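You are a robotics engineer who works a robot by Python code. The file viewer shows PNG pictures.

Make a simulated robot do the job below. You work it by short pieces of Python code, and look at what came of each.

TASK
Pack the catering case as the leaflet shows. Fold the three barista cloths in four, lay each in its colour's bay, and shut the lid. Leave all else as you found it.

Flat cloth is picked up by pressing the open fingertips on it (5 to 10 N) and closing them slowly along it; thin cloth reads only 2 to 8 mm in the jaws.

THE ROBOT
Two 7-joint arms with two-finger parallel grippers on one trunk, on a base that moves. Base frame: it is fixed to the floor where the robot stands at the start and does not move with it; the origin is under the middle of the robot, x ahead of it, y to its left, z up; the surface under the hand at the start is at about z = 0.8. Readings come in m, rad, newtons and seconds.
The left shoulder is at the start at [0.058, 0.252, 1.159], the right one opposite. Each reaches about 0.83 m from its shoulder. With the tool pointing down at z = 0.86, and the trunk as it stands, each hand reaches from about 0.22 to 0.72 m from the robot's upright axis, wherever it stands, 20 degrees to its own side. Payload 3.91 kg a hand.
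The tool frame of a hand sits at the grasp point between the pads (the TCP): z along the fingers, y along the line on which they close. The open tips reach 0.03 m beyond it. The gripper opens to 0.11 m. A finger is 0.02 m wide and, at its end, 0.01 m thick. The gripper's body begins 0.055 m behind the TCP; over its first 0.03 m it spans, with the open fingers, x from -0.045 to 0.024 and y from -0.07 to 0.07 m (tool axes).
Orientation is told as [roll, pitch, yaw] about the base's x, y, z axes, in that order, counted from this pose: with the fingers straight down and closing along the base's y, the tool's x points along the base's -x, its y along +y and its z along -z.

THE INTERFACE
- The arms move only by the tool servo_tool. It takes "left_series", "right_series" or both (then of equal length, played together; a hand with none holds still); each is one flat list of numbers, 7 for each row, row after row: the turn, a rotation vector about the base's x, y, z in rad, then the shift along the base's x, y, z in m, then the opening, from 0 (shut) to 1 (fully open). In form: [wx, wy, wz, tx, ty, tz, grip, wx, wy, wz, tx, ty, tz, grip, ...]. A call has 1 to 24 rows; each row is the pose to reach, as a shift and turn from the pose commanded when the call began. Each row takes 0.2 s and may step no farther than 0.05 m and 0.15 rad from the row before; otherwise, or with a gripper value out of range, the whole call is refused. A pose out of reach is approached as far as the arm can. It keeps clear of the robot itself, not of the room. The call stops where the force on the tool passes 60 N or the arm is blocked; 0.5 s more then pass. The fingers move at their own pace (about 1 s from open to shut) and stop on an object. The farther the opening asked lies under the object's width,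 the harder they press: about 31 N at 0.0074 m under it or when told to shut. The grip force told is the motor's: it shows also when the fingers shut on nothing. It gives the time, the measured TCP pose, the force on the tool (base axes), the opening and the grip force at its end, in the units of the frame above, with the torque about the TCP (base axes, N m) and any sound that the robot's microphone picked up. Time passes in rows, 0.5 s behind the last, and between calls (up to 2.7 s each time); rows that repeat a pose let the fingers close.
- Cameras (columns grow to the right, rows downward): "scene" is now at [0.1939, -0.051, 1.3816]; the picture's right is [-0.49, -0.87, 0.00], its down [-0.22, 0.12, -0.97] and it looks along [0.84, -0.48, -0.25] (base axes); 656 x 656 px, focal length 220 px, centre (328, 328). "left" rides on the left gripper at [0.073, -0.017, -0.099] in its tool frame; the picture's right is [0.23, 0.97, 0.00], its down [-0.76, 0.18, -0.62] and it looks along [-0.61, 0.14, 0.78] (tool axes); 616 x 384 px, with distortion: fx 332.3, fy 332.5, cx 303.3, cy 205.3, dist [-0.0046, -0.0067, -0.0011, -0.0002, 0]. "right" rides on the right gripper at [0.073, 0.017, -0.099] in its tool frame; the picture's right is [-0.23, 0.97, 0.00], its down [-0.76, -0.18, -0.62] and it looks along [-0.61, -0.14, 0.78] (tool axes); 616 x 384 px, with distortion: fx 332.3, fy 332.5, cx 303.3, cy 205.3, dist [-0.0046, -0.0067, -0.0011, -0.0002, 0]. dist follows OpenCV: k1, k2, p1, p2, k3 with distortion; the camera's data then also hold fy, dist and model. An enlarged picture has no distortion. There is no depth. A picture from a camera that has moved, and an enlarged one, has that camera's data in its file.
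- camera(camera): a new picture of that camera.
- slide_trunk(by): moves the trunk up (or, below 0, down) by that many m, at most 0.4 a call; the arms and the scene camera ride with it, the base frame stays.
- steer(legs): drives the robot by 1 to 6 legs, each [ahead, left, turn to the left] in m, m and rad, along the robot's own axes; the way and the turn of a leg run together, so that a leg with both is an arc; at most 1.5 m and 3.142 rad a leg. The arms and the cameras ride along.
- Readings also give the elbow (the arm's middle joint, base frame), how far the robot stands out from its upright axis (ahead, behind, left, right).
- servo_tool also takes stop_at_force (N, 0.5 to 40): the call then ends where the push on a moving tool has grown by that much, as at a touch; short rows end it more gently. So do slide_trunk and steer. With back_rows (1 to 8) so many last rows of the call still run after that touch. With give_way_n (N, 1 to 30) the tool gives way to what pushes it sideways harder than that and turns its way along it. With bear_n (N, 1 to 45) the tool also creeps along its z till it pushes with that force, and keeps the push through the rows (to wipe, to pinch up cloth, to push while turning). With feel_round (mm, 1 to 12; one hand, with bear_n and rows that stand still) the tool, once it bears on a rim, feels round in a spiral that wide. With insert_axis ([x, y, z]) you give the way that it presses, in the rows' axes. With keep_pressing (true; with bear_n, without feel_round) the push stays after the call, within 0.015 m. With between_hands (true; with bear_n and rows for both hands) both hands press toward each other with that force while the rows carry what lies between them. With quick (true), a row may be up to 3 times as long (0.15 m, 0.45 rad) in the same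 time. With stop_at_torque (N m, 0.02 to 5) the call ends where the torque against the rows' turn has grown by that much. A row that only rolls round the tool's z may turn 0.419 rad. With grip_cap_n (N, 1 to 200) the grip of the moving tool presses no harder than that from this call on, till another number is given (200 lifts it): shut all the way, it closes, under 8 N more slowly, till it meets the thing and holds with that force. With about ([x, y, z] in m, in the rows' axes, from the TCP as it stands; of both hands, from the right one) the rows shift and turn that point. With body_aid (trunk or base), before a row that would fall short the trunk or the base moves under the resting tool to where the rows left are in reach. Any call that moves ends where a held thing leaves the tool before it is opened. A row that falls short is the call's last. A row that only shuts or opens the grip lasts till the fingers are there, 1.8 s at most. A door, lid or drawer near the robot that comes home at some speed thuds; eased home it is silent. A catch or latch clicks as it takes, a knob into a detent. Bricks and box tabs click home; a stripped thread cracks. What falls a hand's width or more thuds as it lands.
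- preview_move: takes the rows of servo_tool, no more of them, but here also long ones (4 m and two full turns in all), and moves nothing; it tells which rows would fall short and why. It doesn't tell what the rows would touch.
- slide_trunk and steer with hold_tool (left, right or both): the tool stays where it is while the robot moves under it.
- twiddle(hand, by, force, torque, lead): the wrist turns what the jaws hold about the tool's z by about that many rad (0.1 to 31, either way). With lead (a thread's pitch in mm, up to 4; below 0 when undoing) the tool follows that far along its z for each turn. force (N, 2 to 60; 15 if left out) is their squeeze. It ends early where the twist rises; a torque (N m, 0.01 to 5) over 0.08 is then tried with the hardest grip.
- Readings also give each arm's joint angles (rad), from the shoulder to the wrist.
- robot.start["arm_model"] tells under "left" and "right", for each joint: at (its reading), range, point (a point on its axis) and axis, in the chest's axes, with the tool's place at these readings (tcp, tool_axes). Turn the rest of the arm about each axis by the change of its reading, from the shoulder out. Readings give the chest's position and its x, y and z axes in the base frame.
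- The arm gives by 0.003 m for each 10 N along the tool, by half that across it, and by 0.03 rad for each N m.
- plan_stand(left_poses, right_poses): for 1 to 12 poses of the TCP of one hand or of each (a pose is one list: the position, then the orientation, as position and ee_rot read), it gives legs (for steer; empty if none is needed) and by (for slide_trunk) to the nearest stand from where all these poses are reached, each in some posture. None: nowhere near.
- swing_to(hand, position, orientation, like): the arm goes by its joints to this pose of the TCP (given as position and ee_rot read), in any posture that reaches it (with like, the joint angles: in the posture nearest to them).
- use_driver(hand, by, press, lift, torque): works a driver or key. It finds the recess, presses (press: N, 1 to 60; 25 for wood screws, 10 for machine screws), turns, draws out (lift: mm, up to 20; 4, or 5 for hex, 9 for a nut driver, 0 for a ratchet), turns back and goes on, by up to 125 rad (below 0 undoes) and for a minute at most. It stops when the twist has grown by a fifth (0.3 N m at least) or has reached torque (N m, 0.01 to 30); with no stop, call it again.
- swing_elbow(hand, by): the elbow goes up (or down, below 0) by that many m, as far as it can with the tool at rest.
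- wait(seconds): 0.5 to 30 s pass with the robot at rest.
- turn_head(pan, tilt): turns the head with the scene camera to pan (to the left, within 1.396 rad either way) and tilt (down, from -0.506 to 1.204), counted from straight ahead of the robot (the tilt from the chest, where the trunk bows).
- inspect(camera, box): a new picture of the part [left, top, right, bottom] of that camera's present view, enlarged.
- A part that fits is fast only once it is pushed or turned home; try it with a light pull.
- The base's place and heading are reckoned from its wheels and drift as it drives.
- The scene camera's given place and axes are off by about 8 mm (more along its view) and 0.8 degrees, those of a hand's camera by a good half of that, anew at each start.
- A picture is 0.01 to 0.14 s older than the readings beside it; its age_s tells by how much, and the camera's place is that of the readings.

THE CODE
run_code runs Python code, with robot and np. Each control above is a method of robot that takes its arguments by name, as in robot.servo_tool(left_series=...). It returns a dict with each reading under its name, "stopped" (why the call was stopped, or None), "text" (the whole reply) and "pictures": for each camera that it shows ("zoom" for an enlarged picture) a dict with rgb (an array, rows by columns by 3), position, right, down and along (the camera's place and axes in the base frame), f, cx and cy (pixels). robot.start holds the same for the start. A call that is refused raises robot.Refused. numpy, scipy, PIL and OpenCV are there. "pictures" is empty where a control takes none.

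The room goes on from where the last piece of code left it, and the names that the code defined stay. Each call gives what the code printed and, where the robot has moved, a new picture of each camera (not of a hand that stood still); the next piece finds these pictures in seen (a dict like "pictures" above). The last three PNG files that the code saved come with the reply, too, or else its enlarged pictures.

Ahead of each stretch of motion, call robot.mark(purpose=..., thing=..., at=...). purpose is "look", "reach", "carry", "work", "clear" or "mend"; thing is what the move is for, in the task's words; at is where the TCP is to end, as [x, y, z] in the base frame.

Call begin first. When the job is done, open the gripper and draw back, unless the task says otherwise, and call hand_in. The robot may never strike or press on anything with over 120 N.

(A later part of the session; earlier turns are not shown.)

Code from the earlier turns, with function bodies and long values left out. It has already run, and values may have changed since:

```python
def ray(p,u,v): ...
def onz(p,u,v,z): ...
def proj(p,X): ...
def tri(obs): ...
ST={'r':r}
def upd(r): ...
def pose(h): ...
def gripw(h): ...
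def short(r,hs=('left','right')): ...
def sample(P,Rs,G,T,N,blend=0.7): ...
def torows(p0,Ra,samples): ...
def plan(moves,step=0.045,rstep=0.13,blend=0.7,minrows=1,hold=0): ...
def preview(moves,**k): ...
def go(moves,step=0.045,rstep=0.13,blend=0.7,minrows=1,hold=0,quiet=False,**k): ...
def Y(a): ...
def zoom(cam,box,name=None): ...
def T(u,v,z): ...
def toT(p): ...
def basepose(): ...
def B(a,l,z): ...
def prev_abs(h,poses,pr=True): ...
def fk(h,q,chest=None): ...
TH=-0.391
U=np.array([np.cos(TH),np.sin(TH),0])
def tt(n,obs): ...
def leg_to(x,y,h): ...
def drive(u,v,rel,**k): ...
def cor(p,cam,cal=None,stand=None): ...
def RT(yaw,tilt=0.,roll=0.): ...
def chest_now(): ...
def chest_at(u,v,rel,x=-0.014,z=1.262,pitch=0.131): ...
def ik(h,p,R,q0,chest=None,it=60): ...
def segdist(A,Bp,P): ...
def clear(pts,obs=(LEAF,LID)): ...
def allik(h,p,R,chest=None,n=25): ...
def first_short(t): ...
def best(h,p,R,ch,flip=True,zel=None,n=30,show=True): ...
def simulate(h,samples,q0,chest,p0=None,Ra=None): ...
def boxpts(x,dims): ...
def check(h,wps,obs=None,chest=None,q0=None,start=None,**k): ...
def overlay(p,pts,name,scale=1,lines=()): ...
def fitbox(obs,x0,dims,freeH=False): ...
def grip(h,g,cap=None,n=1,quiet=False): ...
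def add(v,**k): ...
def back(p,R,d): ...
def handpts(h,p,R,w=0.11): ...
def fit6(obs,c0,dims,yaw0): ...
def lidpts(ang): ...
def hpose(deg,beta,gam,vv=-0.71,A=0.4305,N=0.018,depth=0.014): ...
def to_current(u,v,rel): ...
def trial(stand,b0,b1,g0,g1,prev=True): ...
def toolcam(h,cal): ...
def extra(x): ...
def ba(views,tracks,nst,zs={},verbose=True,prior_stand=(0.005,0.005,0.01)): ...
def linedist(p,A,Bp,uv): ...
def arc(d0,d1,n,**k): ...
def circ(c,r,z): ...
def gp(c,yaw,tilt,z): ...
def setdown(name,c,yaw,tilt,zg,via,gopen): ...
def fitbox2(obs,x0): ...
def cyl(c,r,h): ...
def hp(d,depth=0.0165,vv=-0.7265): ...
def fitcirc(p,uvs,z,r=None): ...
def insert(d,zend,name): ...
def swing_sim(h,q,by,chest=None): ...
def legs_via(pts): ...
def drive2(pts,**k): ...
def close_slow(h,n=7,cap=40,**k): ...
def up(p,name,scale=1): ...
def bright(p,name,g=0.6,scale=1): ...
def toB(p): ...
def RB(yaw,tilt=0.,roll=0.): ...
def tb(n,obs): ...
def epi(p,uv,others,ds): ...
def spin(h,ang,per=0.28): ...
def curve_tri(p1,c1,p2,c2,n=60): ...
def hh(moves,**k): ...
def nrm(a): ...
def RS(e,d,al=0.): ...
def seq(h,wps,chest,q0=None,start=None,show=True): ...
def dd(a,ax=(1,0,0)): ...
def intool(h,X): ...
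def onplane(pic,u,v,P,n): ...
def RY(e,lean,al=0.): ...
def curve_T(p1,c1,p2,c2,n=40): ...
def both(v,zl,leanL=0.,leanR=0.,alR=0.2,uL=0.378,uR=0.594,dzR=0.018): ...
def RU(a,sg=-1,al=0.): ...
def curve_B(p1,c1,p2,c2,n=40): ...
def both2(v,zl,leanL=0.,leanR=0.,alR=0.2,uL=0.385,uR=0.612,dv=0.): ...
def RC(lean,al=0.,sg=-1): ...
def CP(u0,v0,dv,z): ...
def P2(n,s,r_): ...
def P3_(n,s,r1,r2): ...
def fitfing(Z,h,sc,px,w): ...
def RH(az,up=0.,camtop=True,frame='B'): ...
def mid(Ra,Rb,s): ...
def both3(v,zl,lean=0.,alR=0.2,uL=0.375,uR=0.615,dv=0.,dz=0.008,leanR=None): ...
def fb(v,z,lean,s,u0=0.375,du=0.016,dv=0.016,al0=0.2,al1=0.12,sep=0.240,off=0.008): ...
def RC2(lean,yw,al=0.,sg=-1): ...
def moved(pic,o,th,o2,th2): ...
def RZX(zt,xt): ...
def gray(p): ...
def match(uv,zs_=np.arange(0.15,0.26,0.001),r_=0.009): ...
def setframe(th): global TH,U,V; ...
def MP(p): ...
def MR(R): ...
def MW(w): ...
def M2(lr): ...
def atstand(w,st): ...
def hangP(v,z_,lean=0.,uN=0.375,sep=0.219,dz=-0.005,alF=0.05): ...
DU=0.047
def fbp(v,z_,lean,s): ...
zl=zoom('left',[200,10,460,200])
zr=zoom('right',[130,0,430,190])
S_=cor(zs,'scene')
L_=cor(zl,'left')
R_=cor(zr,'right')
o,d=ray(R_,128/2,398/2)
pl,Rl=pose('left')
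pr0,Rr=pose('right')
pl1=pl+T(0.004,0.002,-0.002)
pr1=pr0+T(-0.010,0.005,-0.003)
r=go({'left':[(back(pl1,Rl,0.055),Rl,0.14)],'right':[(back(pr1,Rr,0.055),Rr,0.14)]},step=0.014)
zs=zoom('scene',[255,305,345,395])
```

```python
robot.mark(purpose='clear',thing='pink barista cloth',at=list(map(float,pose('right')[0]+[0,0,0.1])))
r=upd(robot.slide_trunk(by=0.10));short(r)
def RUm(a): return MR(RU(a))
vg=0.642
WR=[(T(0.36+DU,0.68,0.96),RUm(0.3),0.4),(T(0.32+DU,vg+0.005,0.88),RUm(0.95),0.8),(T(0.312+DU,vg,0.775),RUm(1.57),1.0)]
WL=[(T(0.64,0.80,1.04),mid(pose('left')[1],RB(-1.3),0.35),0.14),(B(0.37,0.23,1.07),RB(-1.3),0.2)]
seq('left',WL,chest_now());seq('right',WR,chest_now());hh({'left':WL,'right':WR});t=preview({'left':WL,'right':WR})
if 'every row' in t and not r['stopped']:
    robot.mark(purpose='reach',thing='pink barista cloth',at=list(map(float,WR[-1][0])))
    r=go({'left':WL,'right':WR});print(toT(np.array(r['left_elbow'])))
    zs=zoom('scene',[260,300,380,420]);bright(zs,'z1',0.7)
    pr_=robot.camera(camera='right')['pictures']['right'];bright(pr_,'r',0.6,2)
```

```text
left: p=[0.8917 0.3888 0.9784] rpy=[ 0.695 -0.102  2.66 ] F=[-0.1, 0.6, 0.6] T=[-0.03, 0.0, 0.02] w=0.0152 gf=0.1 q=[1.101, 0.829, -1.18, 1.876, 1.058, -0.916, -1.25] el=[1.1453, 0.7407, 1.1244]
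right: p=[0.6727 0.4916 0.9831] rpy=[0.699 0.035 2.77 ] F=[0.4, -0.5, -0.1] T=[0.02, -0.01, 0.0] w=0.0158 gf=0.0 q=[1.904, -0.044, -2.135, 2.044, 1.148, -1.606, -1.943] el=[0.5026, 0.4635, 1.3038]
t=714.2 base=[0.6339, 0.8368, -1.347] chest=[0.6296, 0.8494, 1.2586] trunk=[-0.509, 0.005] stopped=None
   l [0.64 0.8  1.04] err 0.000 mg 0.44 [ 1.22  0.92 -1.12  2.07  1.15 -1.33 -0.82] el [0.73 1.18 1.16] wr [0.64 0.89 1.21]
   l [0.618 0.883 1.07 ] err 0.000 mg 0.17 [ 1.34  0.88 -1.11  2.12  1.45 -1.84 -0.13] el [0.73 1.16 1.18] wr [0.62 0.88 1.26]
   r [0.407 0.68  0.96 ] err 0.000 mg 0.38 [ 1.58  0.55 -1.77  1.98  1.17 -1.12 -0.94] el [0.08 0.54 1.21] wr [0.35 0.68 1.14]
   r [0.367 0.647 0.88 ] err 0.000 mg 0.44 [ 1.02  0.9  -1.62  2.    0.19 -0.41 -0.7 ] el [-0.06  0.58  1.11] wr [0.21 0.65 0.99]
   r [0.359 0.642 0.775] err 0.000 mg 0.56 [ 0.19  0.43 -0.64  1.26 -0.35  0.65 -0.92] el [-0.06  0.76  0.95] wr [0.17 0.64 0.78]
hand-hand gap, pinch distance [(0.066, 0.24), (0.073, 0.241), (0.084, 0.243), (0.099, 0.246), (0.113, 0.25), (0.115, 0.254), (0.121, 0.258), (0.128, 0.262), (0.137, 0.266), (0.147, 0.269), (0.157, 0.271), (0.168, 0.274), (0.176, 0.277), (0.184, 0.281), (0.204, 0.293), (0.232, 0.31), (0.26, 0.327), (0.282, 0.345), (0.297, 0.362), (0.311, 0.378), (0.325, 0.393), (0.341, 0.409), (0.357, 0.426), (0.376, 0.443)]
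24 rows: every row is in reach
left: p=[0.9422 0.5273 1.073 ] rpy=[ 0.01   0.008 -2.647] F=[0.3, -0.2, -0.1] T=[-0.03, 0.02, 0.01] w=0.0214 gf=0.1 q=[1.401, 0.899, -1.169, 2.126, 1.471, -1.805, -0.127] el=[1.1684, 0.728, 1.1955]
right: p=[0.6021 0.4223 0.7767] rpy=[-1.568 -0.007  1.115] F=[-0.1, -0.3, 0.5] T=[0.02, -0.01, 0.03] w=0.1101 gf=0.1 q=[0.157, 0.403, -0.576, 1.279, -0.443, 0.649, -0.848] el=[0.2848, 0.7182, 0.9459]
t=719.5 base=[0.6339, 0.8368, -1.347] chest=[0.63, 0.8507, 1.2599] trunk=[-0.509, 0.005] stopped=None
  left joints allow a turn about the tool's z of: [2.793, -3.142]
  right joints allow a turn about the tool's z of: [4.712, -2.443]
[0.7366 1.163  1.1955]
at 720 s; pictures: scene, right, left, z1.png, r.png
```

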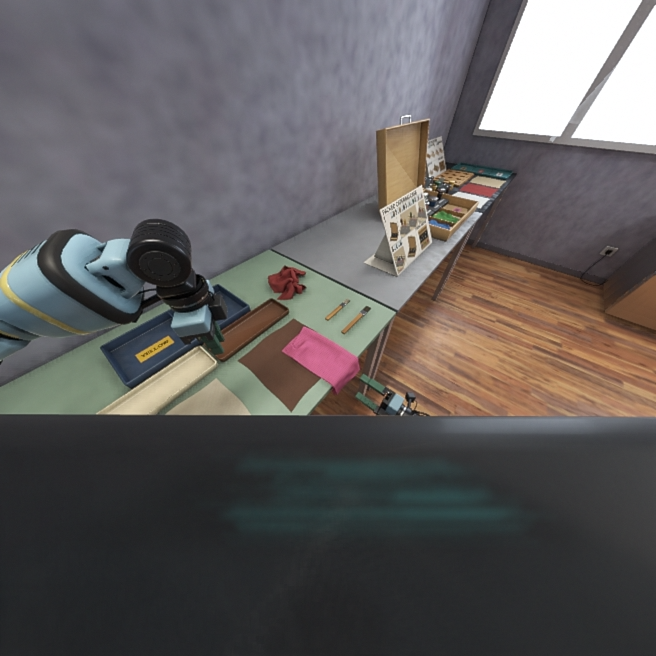

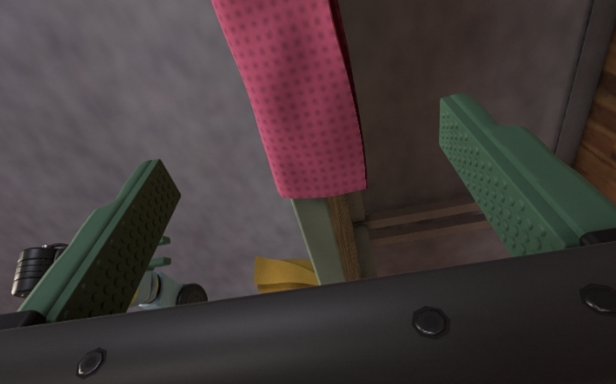

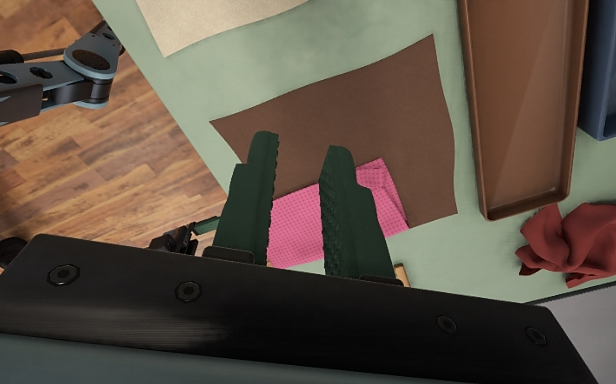

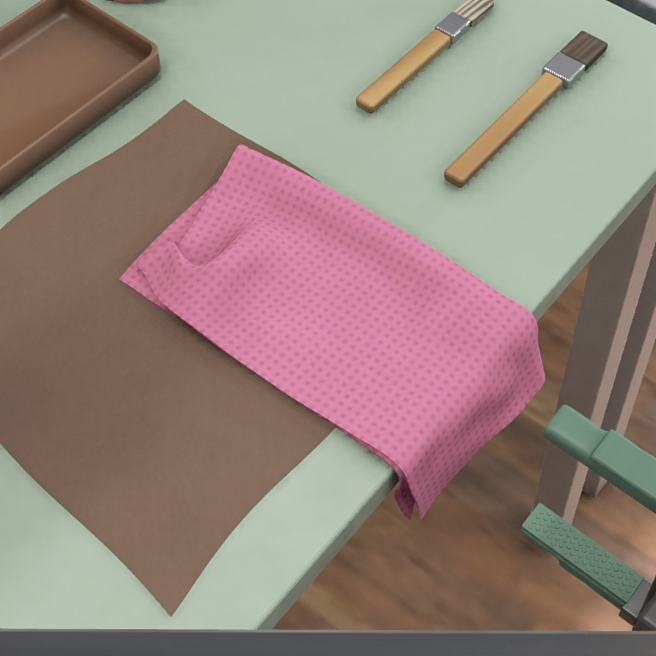

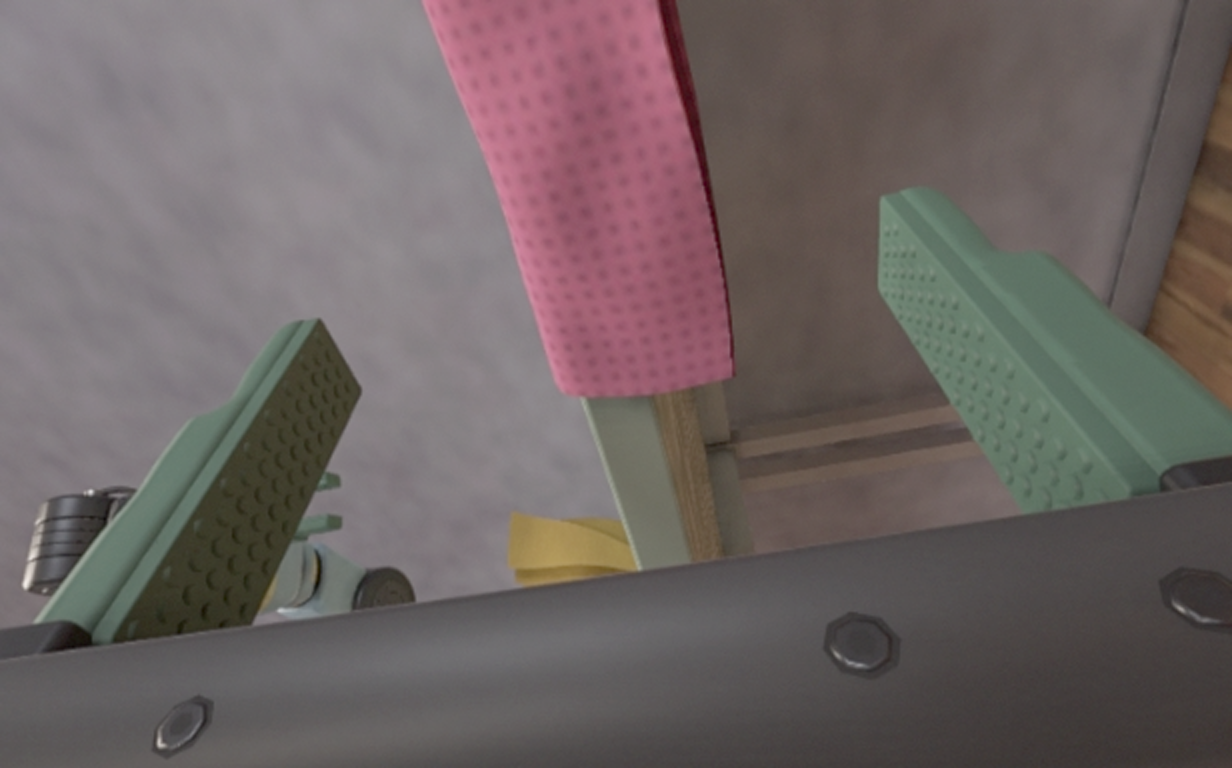

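```python
S_=cor(zs,'scene');R_=cor(pr_,'right')
tt('top corner',[(S_,420,519),(R_,730/2,377/2)]);tt('low corner',[(S_,411,519),(R_,735/2,375/2)])
E=curve_T(S_,[(545,385),(520,415),(490,440),(455,475)],R_,np.array([(660,0),(680,90),(700,170),(718,270),(730,377)])/2)
for uv in [(678,0),(700,130),(720,250),(735,375)]: print('lower',toT(onplane(R_,uv[0]/2,uv[1]/2,T(0.441,0.6,0.8),U)))
for uv in [(582,398),(640,570)]: print('edge top',toT(onplane(R_,uv[0]/2,uv[1]/2,T(0.447,0.6,0.8),U)))
for uv in [(652,397),(692,562)]: print('edge bot',toT(onplane(R_,uv[0]/2,uv[1]/2,T(0.447,0.6,0.8),U)))
for uv in [(654,170),(532,315),(395,470),(260,625)]: print('table edge',toT(onz(S_,*uv,0.8)))
for uv in [(240,145),(120,278),(337,428),(520,303)]: print('strip',toT(onz(S_,*uv,0.805)))
p,R=pose('right');w=0.055
for a in ([0.01,w,0.03],[-0.01,w,0.03],[0.01,-w,0.03],[-0.01,-w,0.03]):
    X=p+R@np.array(a);print(np.round(a,3),toT(X),np.round(proj(S_,X)),np.round(proj(R_,X)*2))
```

```text
top corner [0.431  0.6995 0.7466] [array([ 0. , -1.9]), array([1. , 1.4])]
low corner [0.4355 0.7023 0.7447] [array([ 0. , -1.6]), array([0.8, 1.2])]
[545 385] [330.   0.] [0.42   0.5866 0.7528] 27.3
[520 415] [339.  40.] [0.4224 0.6071 0.7492] 0.3
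[490 440] [351.  88.] [0.4277 0.632  0.7469] 0.3
[455 475] [360. 142.] [0.4309 0.6645 0.7461] 0.3
lower [0.441  0.5944 0.7453]
lower [0.441  0.6246 0.7446]
lower [0.441  0.6594 0.7439]
lower [0.441  0.7053 0.7448]
edge top [0.447  0.707  0.7984]
edge top [0.447  0.8058 0.7977]
edge bot [0.447  0.7124 0.7741]
edge bot [0.447  0.8058 0.7743]
table edge [0.4447 0.42   0.8   ]
table edge [0.4436 0.5715 0.8   ]
table edge [0.4455 0.7067 0.8   ]
table edge [0.4463 0.8183 0.8   ]
strip [0.6773 0.585  0.805 ]
strip [0.6593 0.7147 0.805 ]
strip [0.4859 0.7091 0.805 ]
strip [0.4529 0.5719 0.805 ]
[0.01  0.055 0.03 ] [0.3889 0.632  0.7215] [538. 495.] [847. 213.]
[-0.01   0.055  0.03 ] [0.389  0.652  0.7217] [520. 518.] [848. 298.]
[ 0.01  -0.055  0.03 ] [0.3892 0.6312 0.8315] [559. 405.] [348. 319.]
[-0.01  -0.055  0.03 ] [0.3893 0.6512 0.8317] [539. 430.] [386. 389.]
at 720 s; pictures: none, as the robot has not moved
```

```python
vg=0.640;R=RUm(1.57)
robot.mark(purpose='reach',thing='pink barista cloth',at=list(map(float,T(0.385,vg,0.809))))
r=go({'right':[(T(0.405,vg,0.777),R,1.0),(T(0.445,vg,0.779),R,1.0)]},step=0.02,quiet=True);print(r['stopped'],r['right_wrist_force'])
if not r['stopped'] and np.abs(r['right_wrist_force']).max()<4:
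    r=go({'right':[(T(0.444,vg,0.798),R,1.0),(T(0.425,vg,0.801),R,0.965),(T(0.408,vg,0.804),R,0.875),(T(0.397,vg,0.806),R,0.69),(T(0.390,vg,0.808),R,0.47),(T(0.386,vg,0.809),R,0.26)]},step=0.005)
zr=zoom('right',[180,20,440,240]);bright(zr,'z2',0.6,2)
zs=zoom('scene',[315,345,385,415]);bright(zs,'z1',0.7)
```

```text
None [0.1, -0.1, -0.2]
right: p=[0.6253 0.4094 0.8101] rpy=[-1.57   0.     1.121] F=[0.9, -0.1, -0.3] T=[0.0, 0.01, -0.02] w=0.0292 gf=0.0 q=[0.199, 0.417, -0.616, 1.377, -0.468, 0.539, -0.782] el=[0.2793, 0.7068, 0.9482]
t=724.6 base=[0.6339, 0.8368, -1.347] chest=[0.6302, 0.8507, 1.2599] trunk=[-0.509, 0.005] stopped=None
  right joints allow a turn about the tool's z of: [4.712, -2.618]
at 725 s; pictures: scene, right, z2.png, z1.png
```

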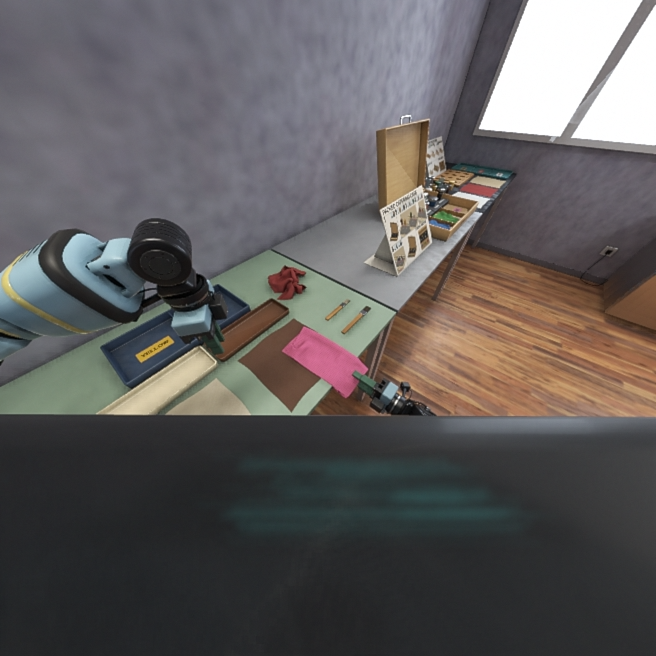

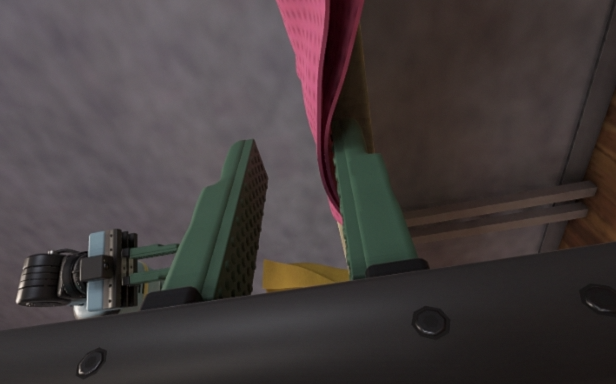

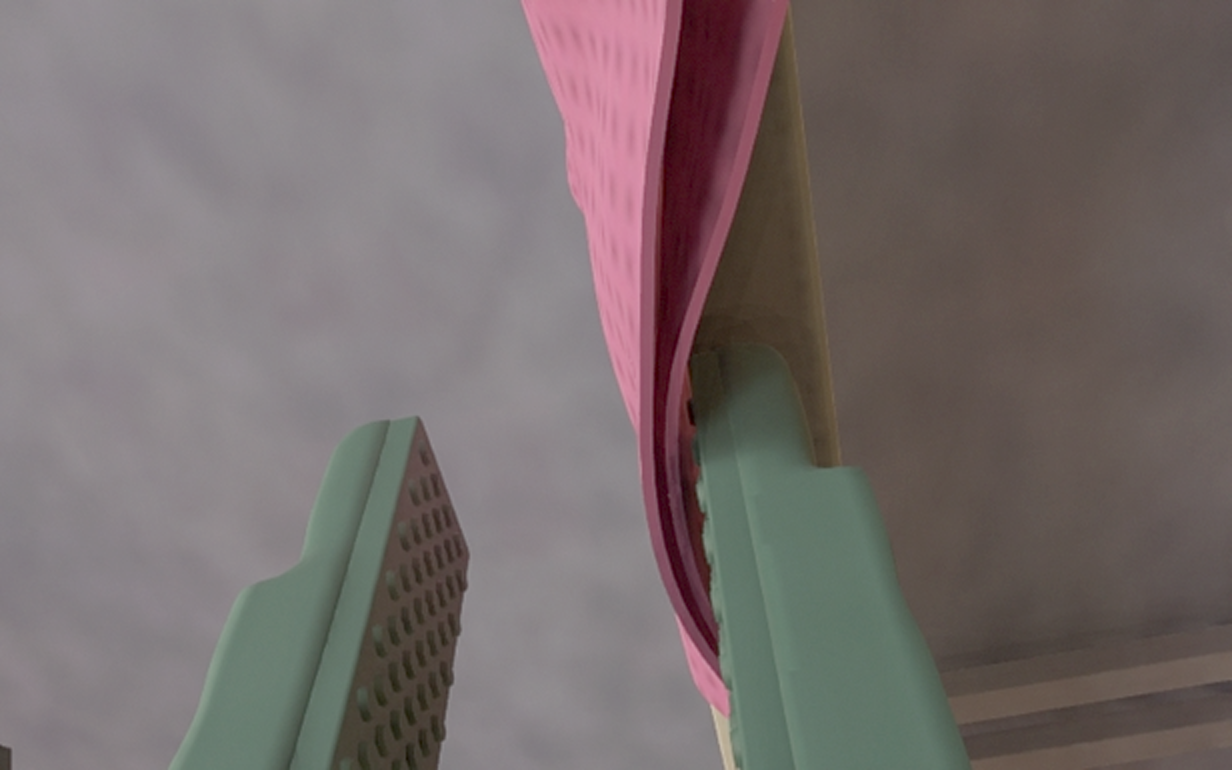

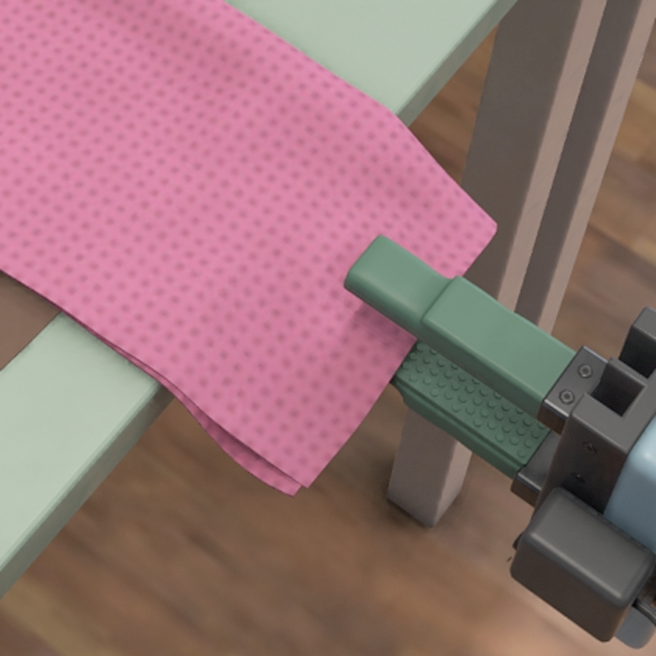

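```python
S_=cor(zs,'scene');p,R=pose('right')
for uv in [(415,345),(392,378)]: print(np.round(intool('right',onz(S_,*uv,p[2]-0.011)),4))
for uv in [(302,487),(497,228)]: print(toT(onz(S_,*uv,0.795)))
robot.mark(purpose='reach',thing='pink barista cloth',at=list(map(float,T(0.385,vg,0.806))))
r=go({'right':[(T(0.385,vg,0.806),RUm(1.57),0.12)]},step=0.002,quiet=True)
r=grip('right',0)
zr=zoom('right',[180,20,440,240]);bright(zr,'z2',0.6,2)
zs=zoom('scene',[315,345,385,415]);bright(zs,'z1',0.7)
WR=[(T(0.40,vg,0.85),RUm(1.35),0),(T(0.405+DU,vg,0.92),RUm(0.9),0),(T(0.47+DU,vg,1.06),RUm(0.3),0),(T(0.43+DU,vg-0.03,1.14),RT(1.9),0),(B(0.44,-0.16,1.18),RB(np.pi+0.1),0)]
seq('right',WR,chest_now());t=preview({'right':WR},step=0.03,rstep=0.11);hh({'right':WR,'left':[(*pose('left'),0.2)]},step=0.03,rstep=0.11)
```

```text
[-0.0019  0.011   0.0035]
[-0.0167  0.011   0.0028]
[0.3905 0.7045 0.795 ]
[0.3925 0.5844 0.795 ]
right: p=[0.6255 0.4091 0.8055] rpy=[-1.57   0.002  1.121] F=[0.3, -0.1, 1.2] T=[0.03, -0.01, 0.03] w=0.0027 gf=30.9 q=[0.197, 0.412, -0.611, 1.36, -0.468, 0.555, -0.791] el=[0.2819, 0.7088, 0.9453]
t=726.3 base=[0.6339, 0.8368, -1.347] chest=[0.6303, 0.8506, 1.2599] trunk=[-0.509, 0.005] stopped=None
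  right joints allow a turn about the tool's z of: [4.712, -2.618]
   r [0.4  0.64 0.85] err 0.000 mg 0.84 [ 0.41  0.66 -0.96  1.67 -0.51  0.09 -0.46] el [-0.07  0.68  0.99] wr [0.21 0.64 0.89]
   r [0.452 0.64  0.92 ] err 0.000 mg 0.61 [ 1.47  0.65 -1.96  1.88  0.28 -0.45 -0.41] el [0.05 0.54 1.18] wr [0.3  0.64 1.04]
   r [0.517 0.64  1.06 ] err 0.000 mg 0.19 [ 2.15  0.16 -2.22  1.54  1.99 -0.77 -1.3 ] el [0.19 0.61 1.38] wr [0.46 0.64 1.24]
   r [0.477 0.61  1.14 ] err 0.000 mg 0.37 [ 2.21  0.17 -2.11  1.37  2.16 -1.28 -1.83] el [0.18 0.61 1.4 ] wr [0.48 0.61 1.33]
   r [0.357 0.585 1.18 ] err 0.000 mg 0.46 [ 2.35  0.54 -2.09  1.75  2.08 -1.35 -2.24] el [0.05 0.58 1.42] wr [0.36 0.59 1.37]
20 rows: every row is in reach
hand-hand gap, pinch distance [(0.364, 0.398), (0.35, 0.383), (0.329, 0.368), (0.308, 0.354), (0.284, 0.34), (0.259, 0.326), (0.231, 0.311), (0.203, 0.297), (0.176, 0.285), (0.149, 0.275), (0.125, 0.267), (0.118, 0.268), (0.128, 0.279), (0.141, 0.292), (0.151, 0.306), (0.162, 0.323), (0.182, 0.343), (0.205, 0.365), (0.23, 0.388), (0.258, 0.412)]
at 726 s; pictures: scene, right, z2.png, z1.png
```

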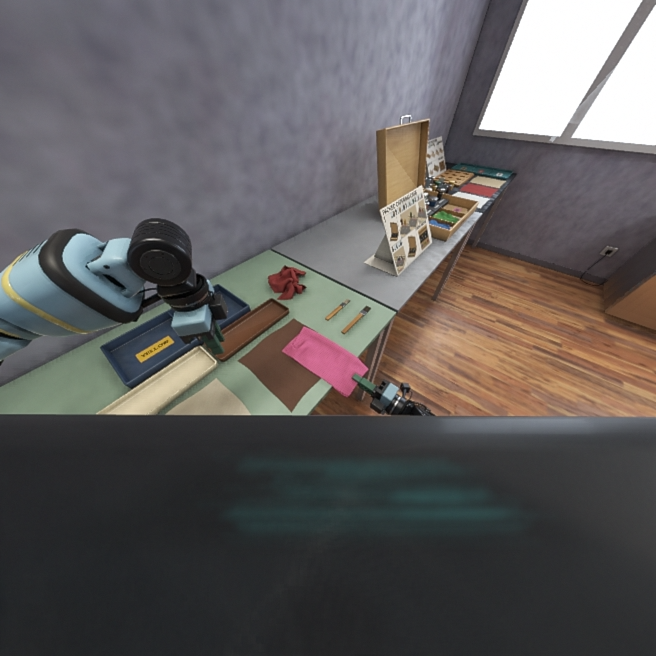

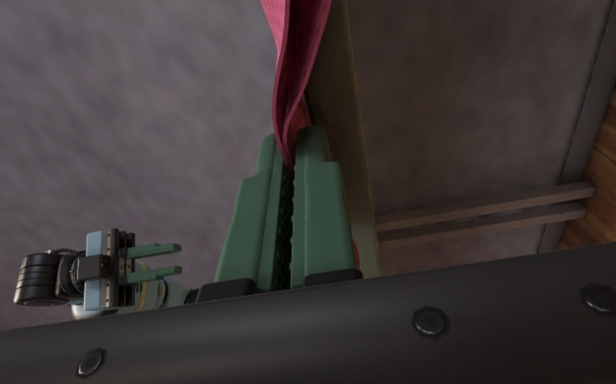

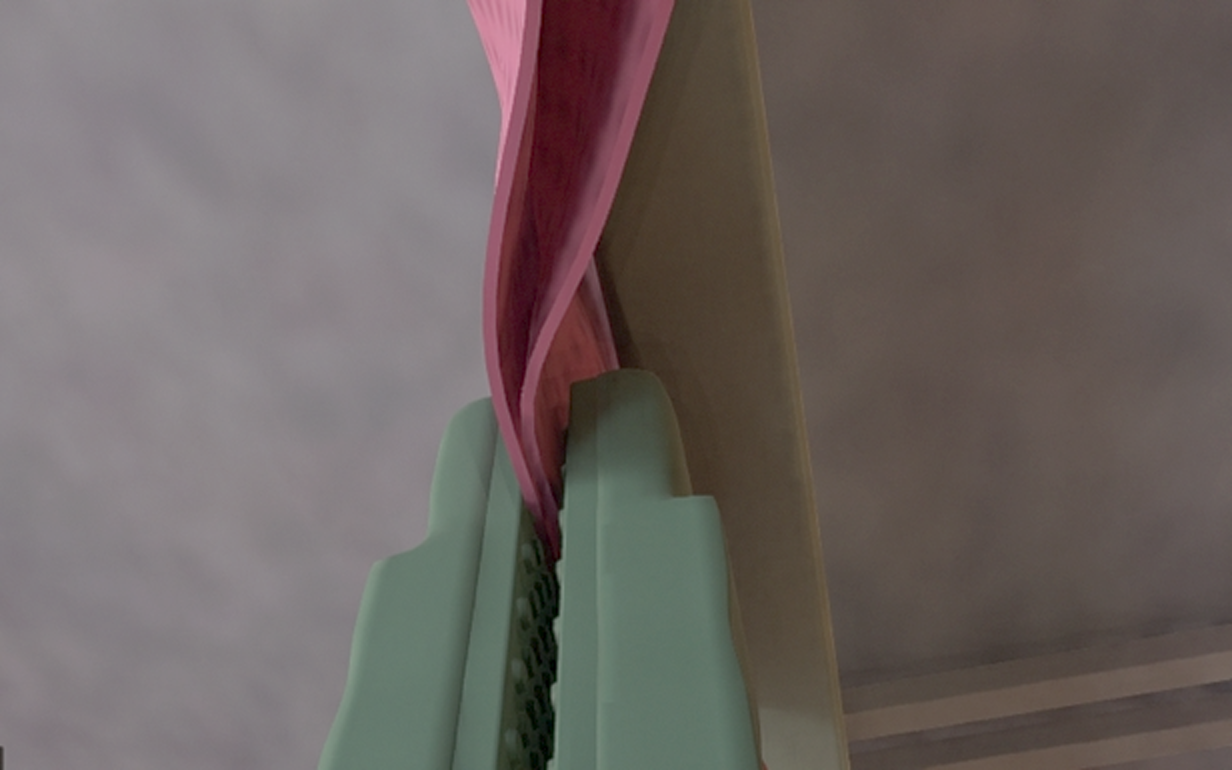

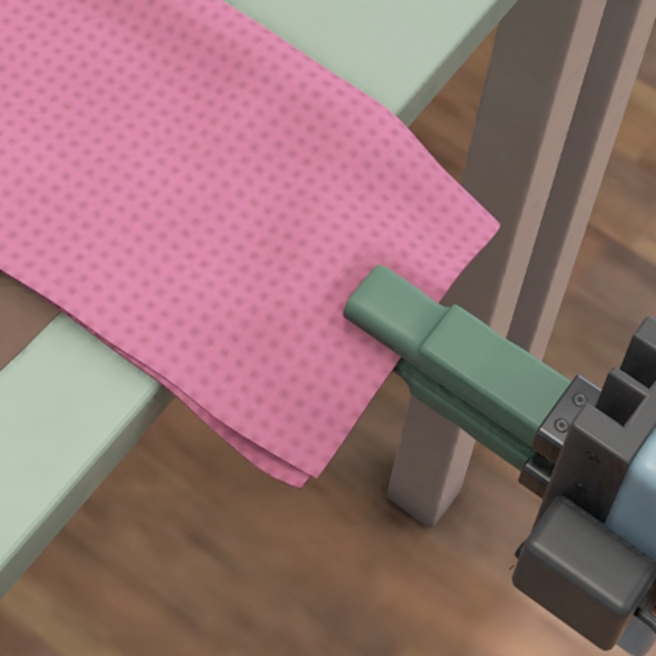

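```python
zc=zoom('scene',[360,170,490,300]);bright(zc,'z2',0.7,1.5)
robot.mark(purpose='carry',thing='pink barista cloth',at=list(map(float,WR[-1][0])))
r=go({'right':WR},step=0.03,rstep=0.11)
zs=zoom('scene',[280,220,480,420]);bright(zs,'z1',0.7)
```

```text
right: p=[0.5752 0.374  1.1773] rpy=[ 0.006 -0.004  1.894] F=[-0.1, -0.1, -0.4] T=[-0.02, 0.02, -0.03] w=0.0027 gf=31.3 q=[2.183, 0.599, -1.873, 1.747, 1.95, -1.492, -2.164] el=[0.2892, 0.4827, 1.3792]
t=730.8 base=[0.6339, 0.8368, -1.347] chest=[0.6302, 0.8518, 1.2599] trunk=[-0.509, 0.005] stopped=None
  right joints allow a turn about the tool's z of: [5.411, -0.873]
at 731 s; pictures: scene, right, z2.png, z1.png
```

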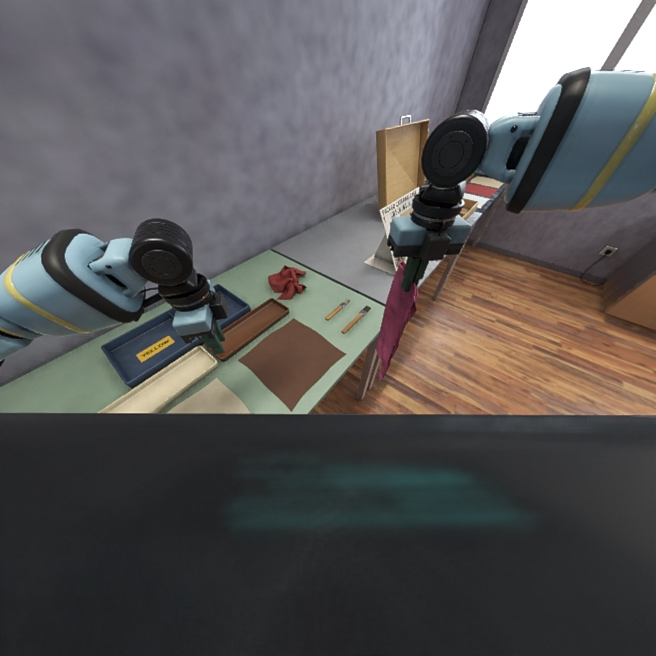

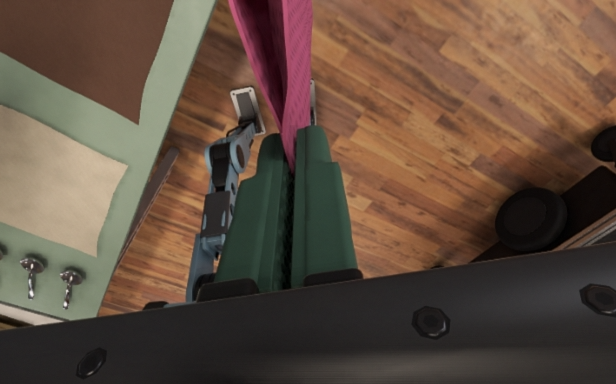

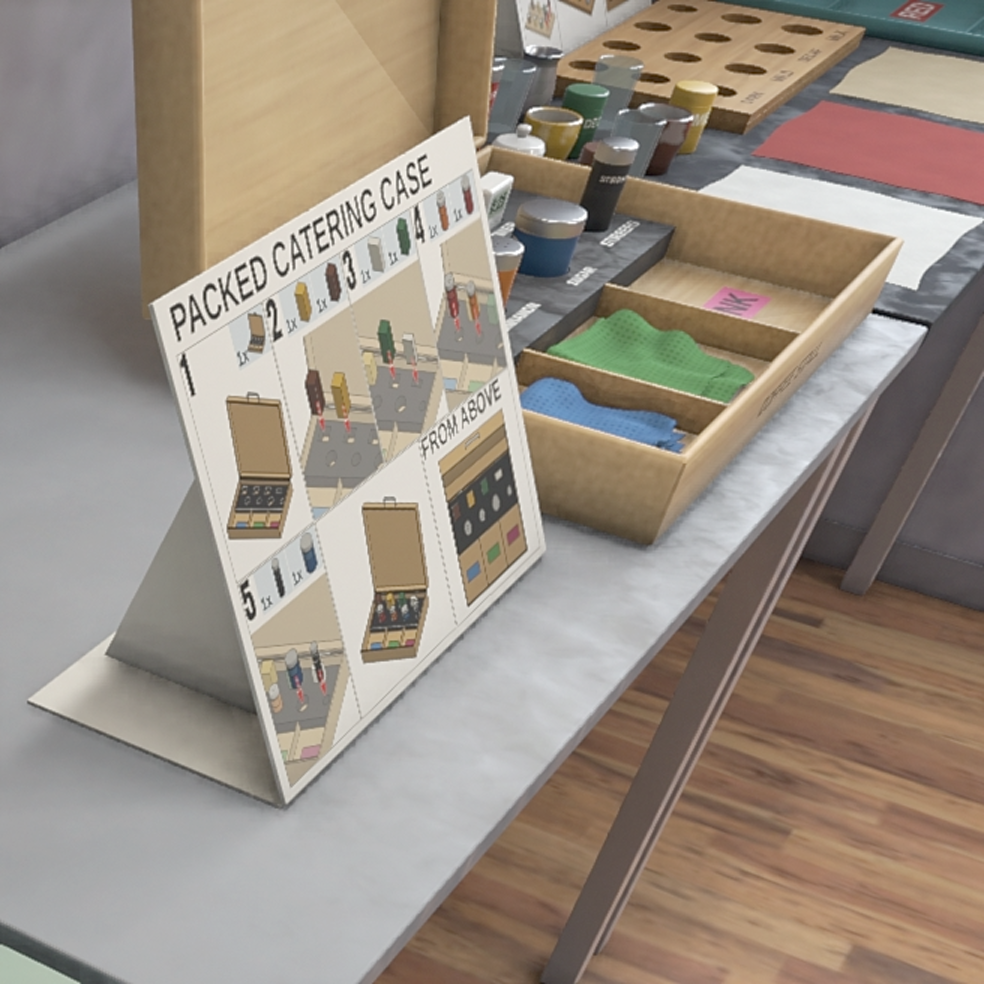

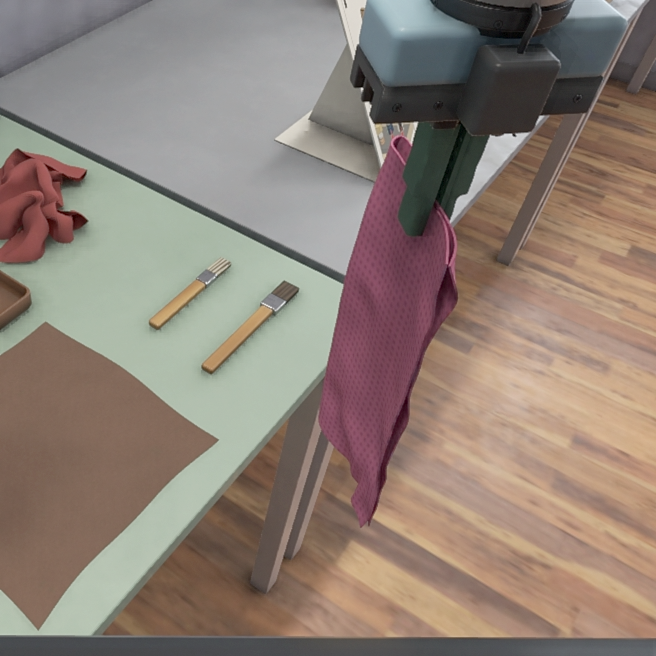

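```python
C_=cor(zc,'scene')
for n,uv,z_ in [('case front-left bottom',(652,546),0.8),('case front-left top',(685,462),0.873),('case front-right top',(903,240),0.873),('leaflet front L',(285,805),0.8),('leaflet front R',(545,552),0.8),('table edge',(362,982),0.8),('table corner',(925,327),0.8)]:
    print(n,toT(onz(C_,uv[0]/1.5,uv[1]/1.5,z_)))
R_=cor(seen['right'],'right')
for uv in [(232,90),(252,87)]: print('foot',toB(onz(R_,*uv,0.0)),toB(onz(R_,*uv,0.1)))
print(ST['r']['stands out'],legs_via([(0.13,0.2,-0.55),(0.177,-0.627,-0.1)]))
```

```text
case front-left bottom [ 0.489  -0.4174  0.8   ]
case front-left top [ 0.4874 -0.3961  0.873 ]
case front-right top [ 0.4833 -0.9612  0.873 ]
leaflet front L [0.5526 0.0638 0.8   ]
leaflet front R [ 0.5491 -0.3562  0.8   ]
table edge [0.4407 0.1892 0.8   ]
table corner [ 0.4368 -0.9948  0.8   ]
foot [0.0982 0.1468 0.    ] [0.1307 0.1217 0.1   ]
foot [0.0993 0.0681 0.    ] [0.1318 0.0492 0.1   ]
[0.542, 0.28, 0.567, 0.489] [[0.49329417582638574, -0.6760325430303942, 0.34799999999999986], [0.3112272913094938, -0.7752240539203754, 0.4500000000000002]]
at 731 s; pictures: none, as the robot has not moved
```

```python
robot.mark(purpose='carry',thing='pink barista cloth',at=list(map(float,T(0.57,-0.81,1.18))))
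r=drive(0.10,0.25,-0.55)
```

```text
left: p=[ 0.613  -0.0061  1.0737] rpy=[ 0.003  0.006 -2.304] F=[0.5, 0.0, 0.2] T=[0.0, -0.02, -0.03] w=0.0214 gf=0.0 q=[1.396, 0.895, -1.173, 2.115, 1.473, -1.805, -0.133] el=[0.7569, 0.2535, 1.1982]
right: p=[ 0.318  -0.2736  1.1767] rpy=[ 0.005 -0.003  2.23 ] F=[0.8, -0.4, -0.7] T=[0.03, -0.02, -0.06] w=0.0027 gf=31.4 q=[2.183, 0.597, -1.873, 1.745, 1.948, -1.492, -2.164] el=[0.0133, -0.2672, 1.3826]
t=737.8 base=[0.2176, 0.1838, -1.004] chest=[0.2103, 0.1946, 1.2606] trunk=[-0.51, 0.004] stopped=None
leg [ 0.437 -0.658  0.348] dt 7.0 base uv [0.1163 0.26   0.    ] rel -0.5549999999999999
at 738 s; pictures: scene, right, left
```

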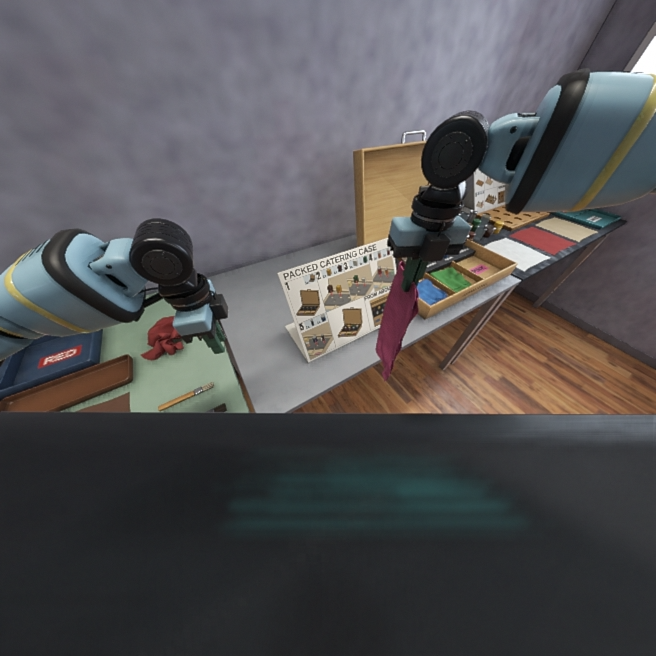

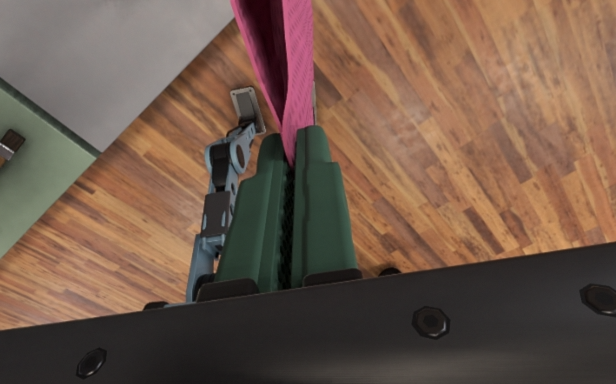

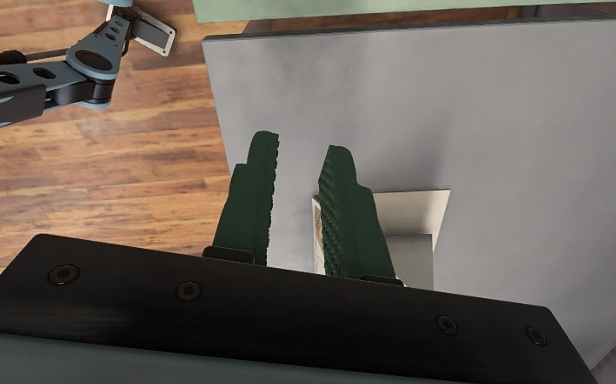

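```python
S_=cor(seen['scene'],'scene');L_=cor(seen['left'],'left')
for n,uv,z_ in [('leaflet front L',(310,361),0.8),('leaflet top L',(277,273),1.066),('case front-left top',(426,307),0.873),('case front-right top',(516,264),0.873),('edge',(283,413),0.8),('corner',(520,281),0.8)]:
    print(n,toT(onz(S_,*uv,z_)))
tt('leaflet front L',[(S_,310,361),(L_,313,196)])
pl,Rl=pose('left');print(toT(pl),toT(np.array(ST['r']['left_elbow'])))
lg=leg_to(*T(0.15,-0.61,0)[:2],TH-0.1);o,th=basepose();pB=toB(pl);eB=toB(np.array(ST['r']['left_elbow']))
for s in np.linspace(0,1,6):
    a=lg[2]*s;M=np.array([[np.sin(a),-(1-np.cos(a))],[1-np.cos(a),np.sin(a)]])/lg[2];d=M@lg[:2]
    f=lambda q: toT(B(*(d+np.array([[np.cos(a),-np.sin(a)],[np.sin(a),np.cos(a)]])@q[:2]),q[2]))
    print(f(np.zeros(3)),f(pB),f(eB),f(np.array([0.44,-0.16,0.9])))
```

```text
leaflet front L [0.5639 0.0507 0.8   ]
leaflet top L [0.7082 0.0598 1.066 ]
case front-left top [ 0.503  -0.4049  0.873 ]
case front-right top [ 0.4874 -0.9741  0.873 ]
edge [0.4516 0.1988 0.8   ]
corner [ 0.4373 -1.0024  0.8   ]
leaflet front L [0.5637 0.0519 0.797 ] [array([-0.2,  0.7]), array([1. , 1.4])]
[0.5549 0.2606 1.0737] [0.5718 0.5569 1.1982]
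[0.1163 0.26   0.    ] [0.5549 0.2606 1.0737] [0.5718 0.5569 1.1982] [ 0.4059 -0.1078  0.9   ]
[0.0912 0.0862 0.    ] [0.528  0.1267 1.0737] [0.5179 0.4233 1.1982] [ 0.4131 -0.2538  0.9   ]
[ 0.082  -0.0891  0.    ] [ 0.5133 -0.0092  1.0737] [0.4764 0.2853 1.1982] [ 0.4335 -0.3984  0.9   ]
[ 0.0888 -0.2646  0.    ] [ 0.5111 -0.1458  1.0737] [0.4475 0.1442 1.1982] [ 0.4669 -0.5407  0.9   ]
[ 0.1115 -0.4387  0.    ] [ 0.5213 -0.282   1.0737] [0.4316 0.001  1.1982] [ 0.5132 -0.6793  0.9   ]
[ 0.15 -0.61  0.  ] [ 0.5438 -0.4167  1.0737] [ 0.4288 -0.1431  1.1982] [ 0.5718 -0.8131  0.9   ]
at 738 s; pictures: none, as the robot has not moved
```

```python
robot.mark(purpose='carry',thing='pink barista cloth',at=list(map(float,T(0.575,-0.82,1.18))))
r=drive(0.155,-0.62,-0.1)
```

```text
left: p=[ 0.3111 -0.6357  1.0741] rpy=[ 0.002  0.009 -1.852] F=[-0.5, 0.1, -0.1] T=[-0.01, 0.02, 0.02] w=0.0214 gf=0.1 q=[1.396, 0.895, -1.173, 2.115, 1.473, -1.805, -0.133] el=[0.3232, -0.3336, 1.1955]
right: p=[ 0.1635 -1.0049  1.1751] rpy=[ 0.004 -0.003  2.686] F=[0.2, 0.2, -0.6] T=[0.01, 0.01, -0.05] w=0.0027 gf=31.1 q=[2.183, 0.597, -1.873, 1.745, 1.948, -1.492, -2.164] el=[-0.1148, -1.1321, 1.3829]
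t=745.9 base=[-0.1264, -0.6374, -0.546] chest=[-0.1396, -0.6302, 1.2592] trunk=[-0.51, 0.004] stopped=None
leg [ 0.323 -0.828  0.455] dt 8.100000000000023 base uv [ 0.1628 -0.6291  0.    ] rel -0.09700000000000003
at 746 s; pictures: scene, right, left
```

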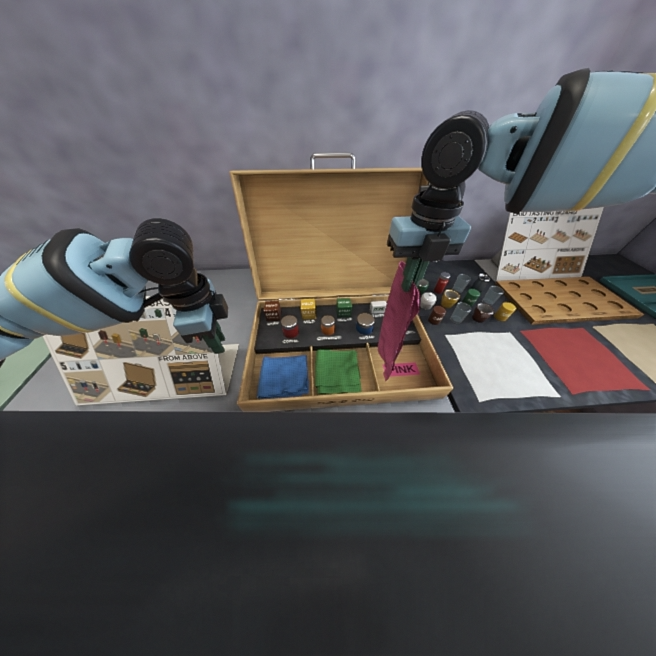

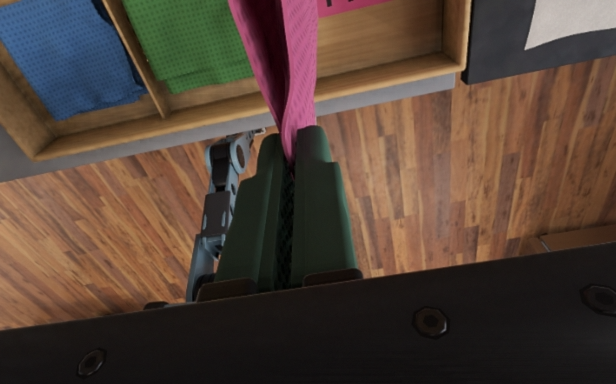

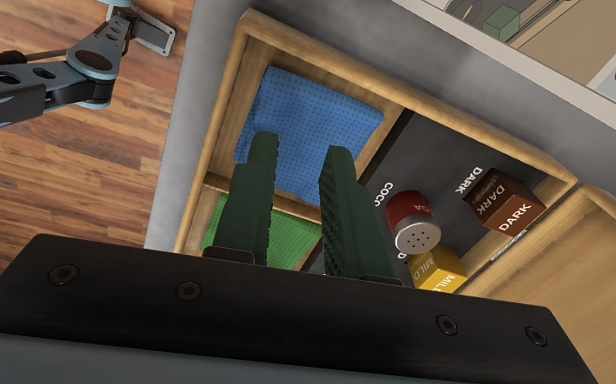

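```python
zs=zoom('scene',[320,240,480,400]);bright(zs,'z1',0.7,1.5)
zs2=zoom('scene',[240,250,470,480]);bright(zs2,'z2',0.7,1.5)
pr_=robot.camera(camera='right')['pictures']['right'];bright(pr_,'r',0.6,2)
print(toT(pose('right')[0]))
```

```text
[ 0.5835 -0.8343  1.1751]
at 746 s; pictures: z1.png, z2.png, r.png
```

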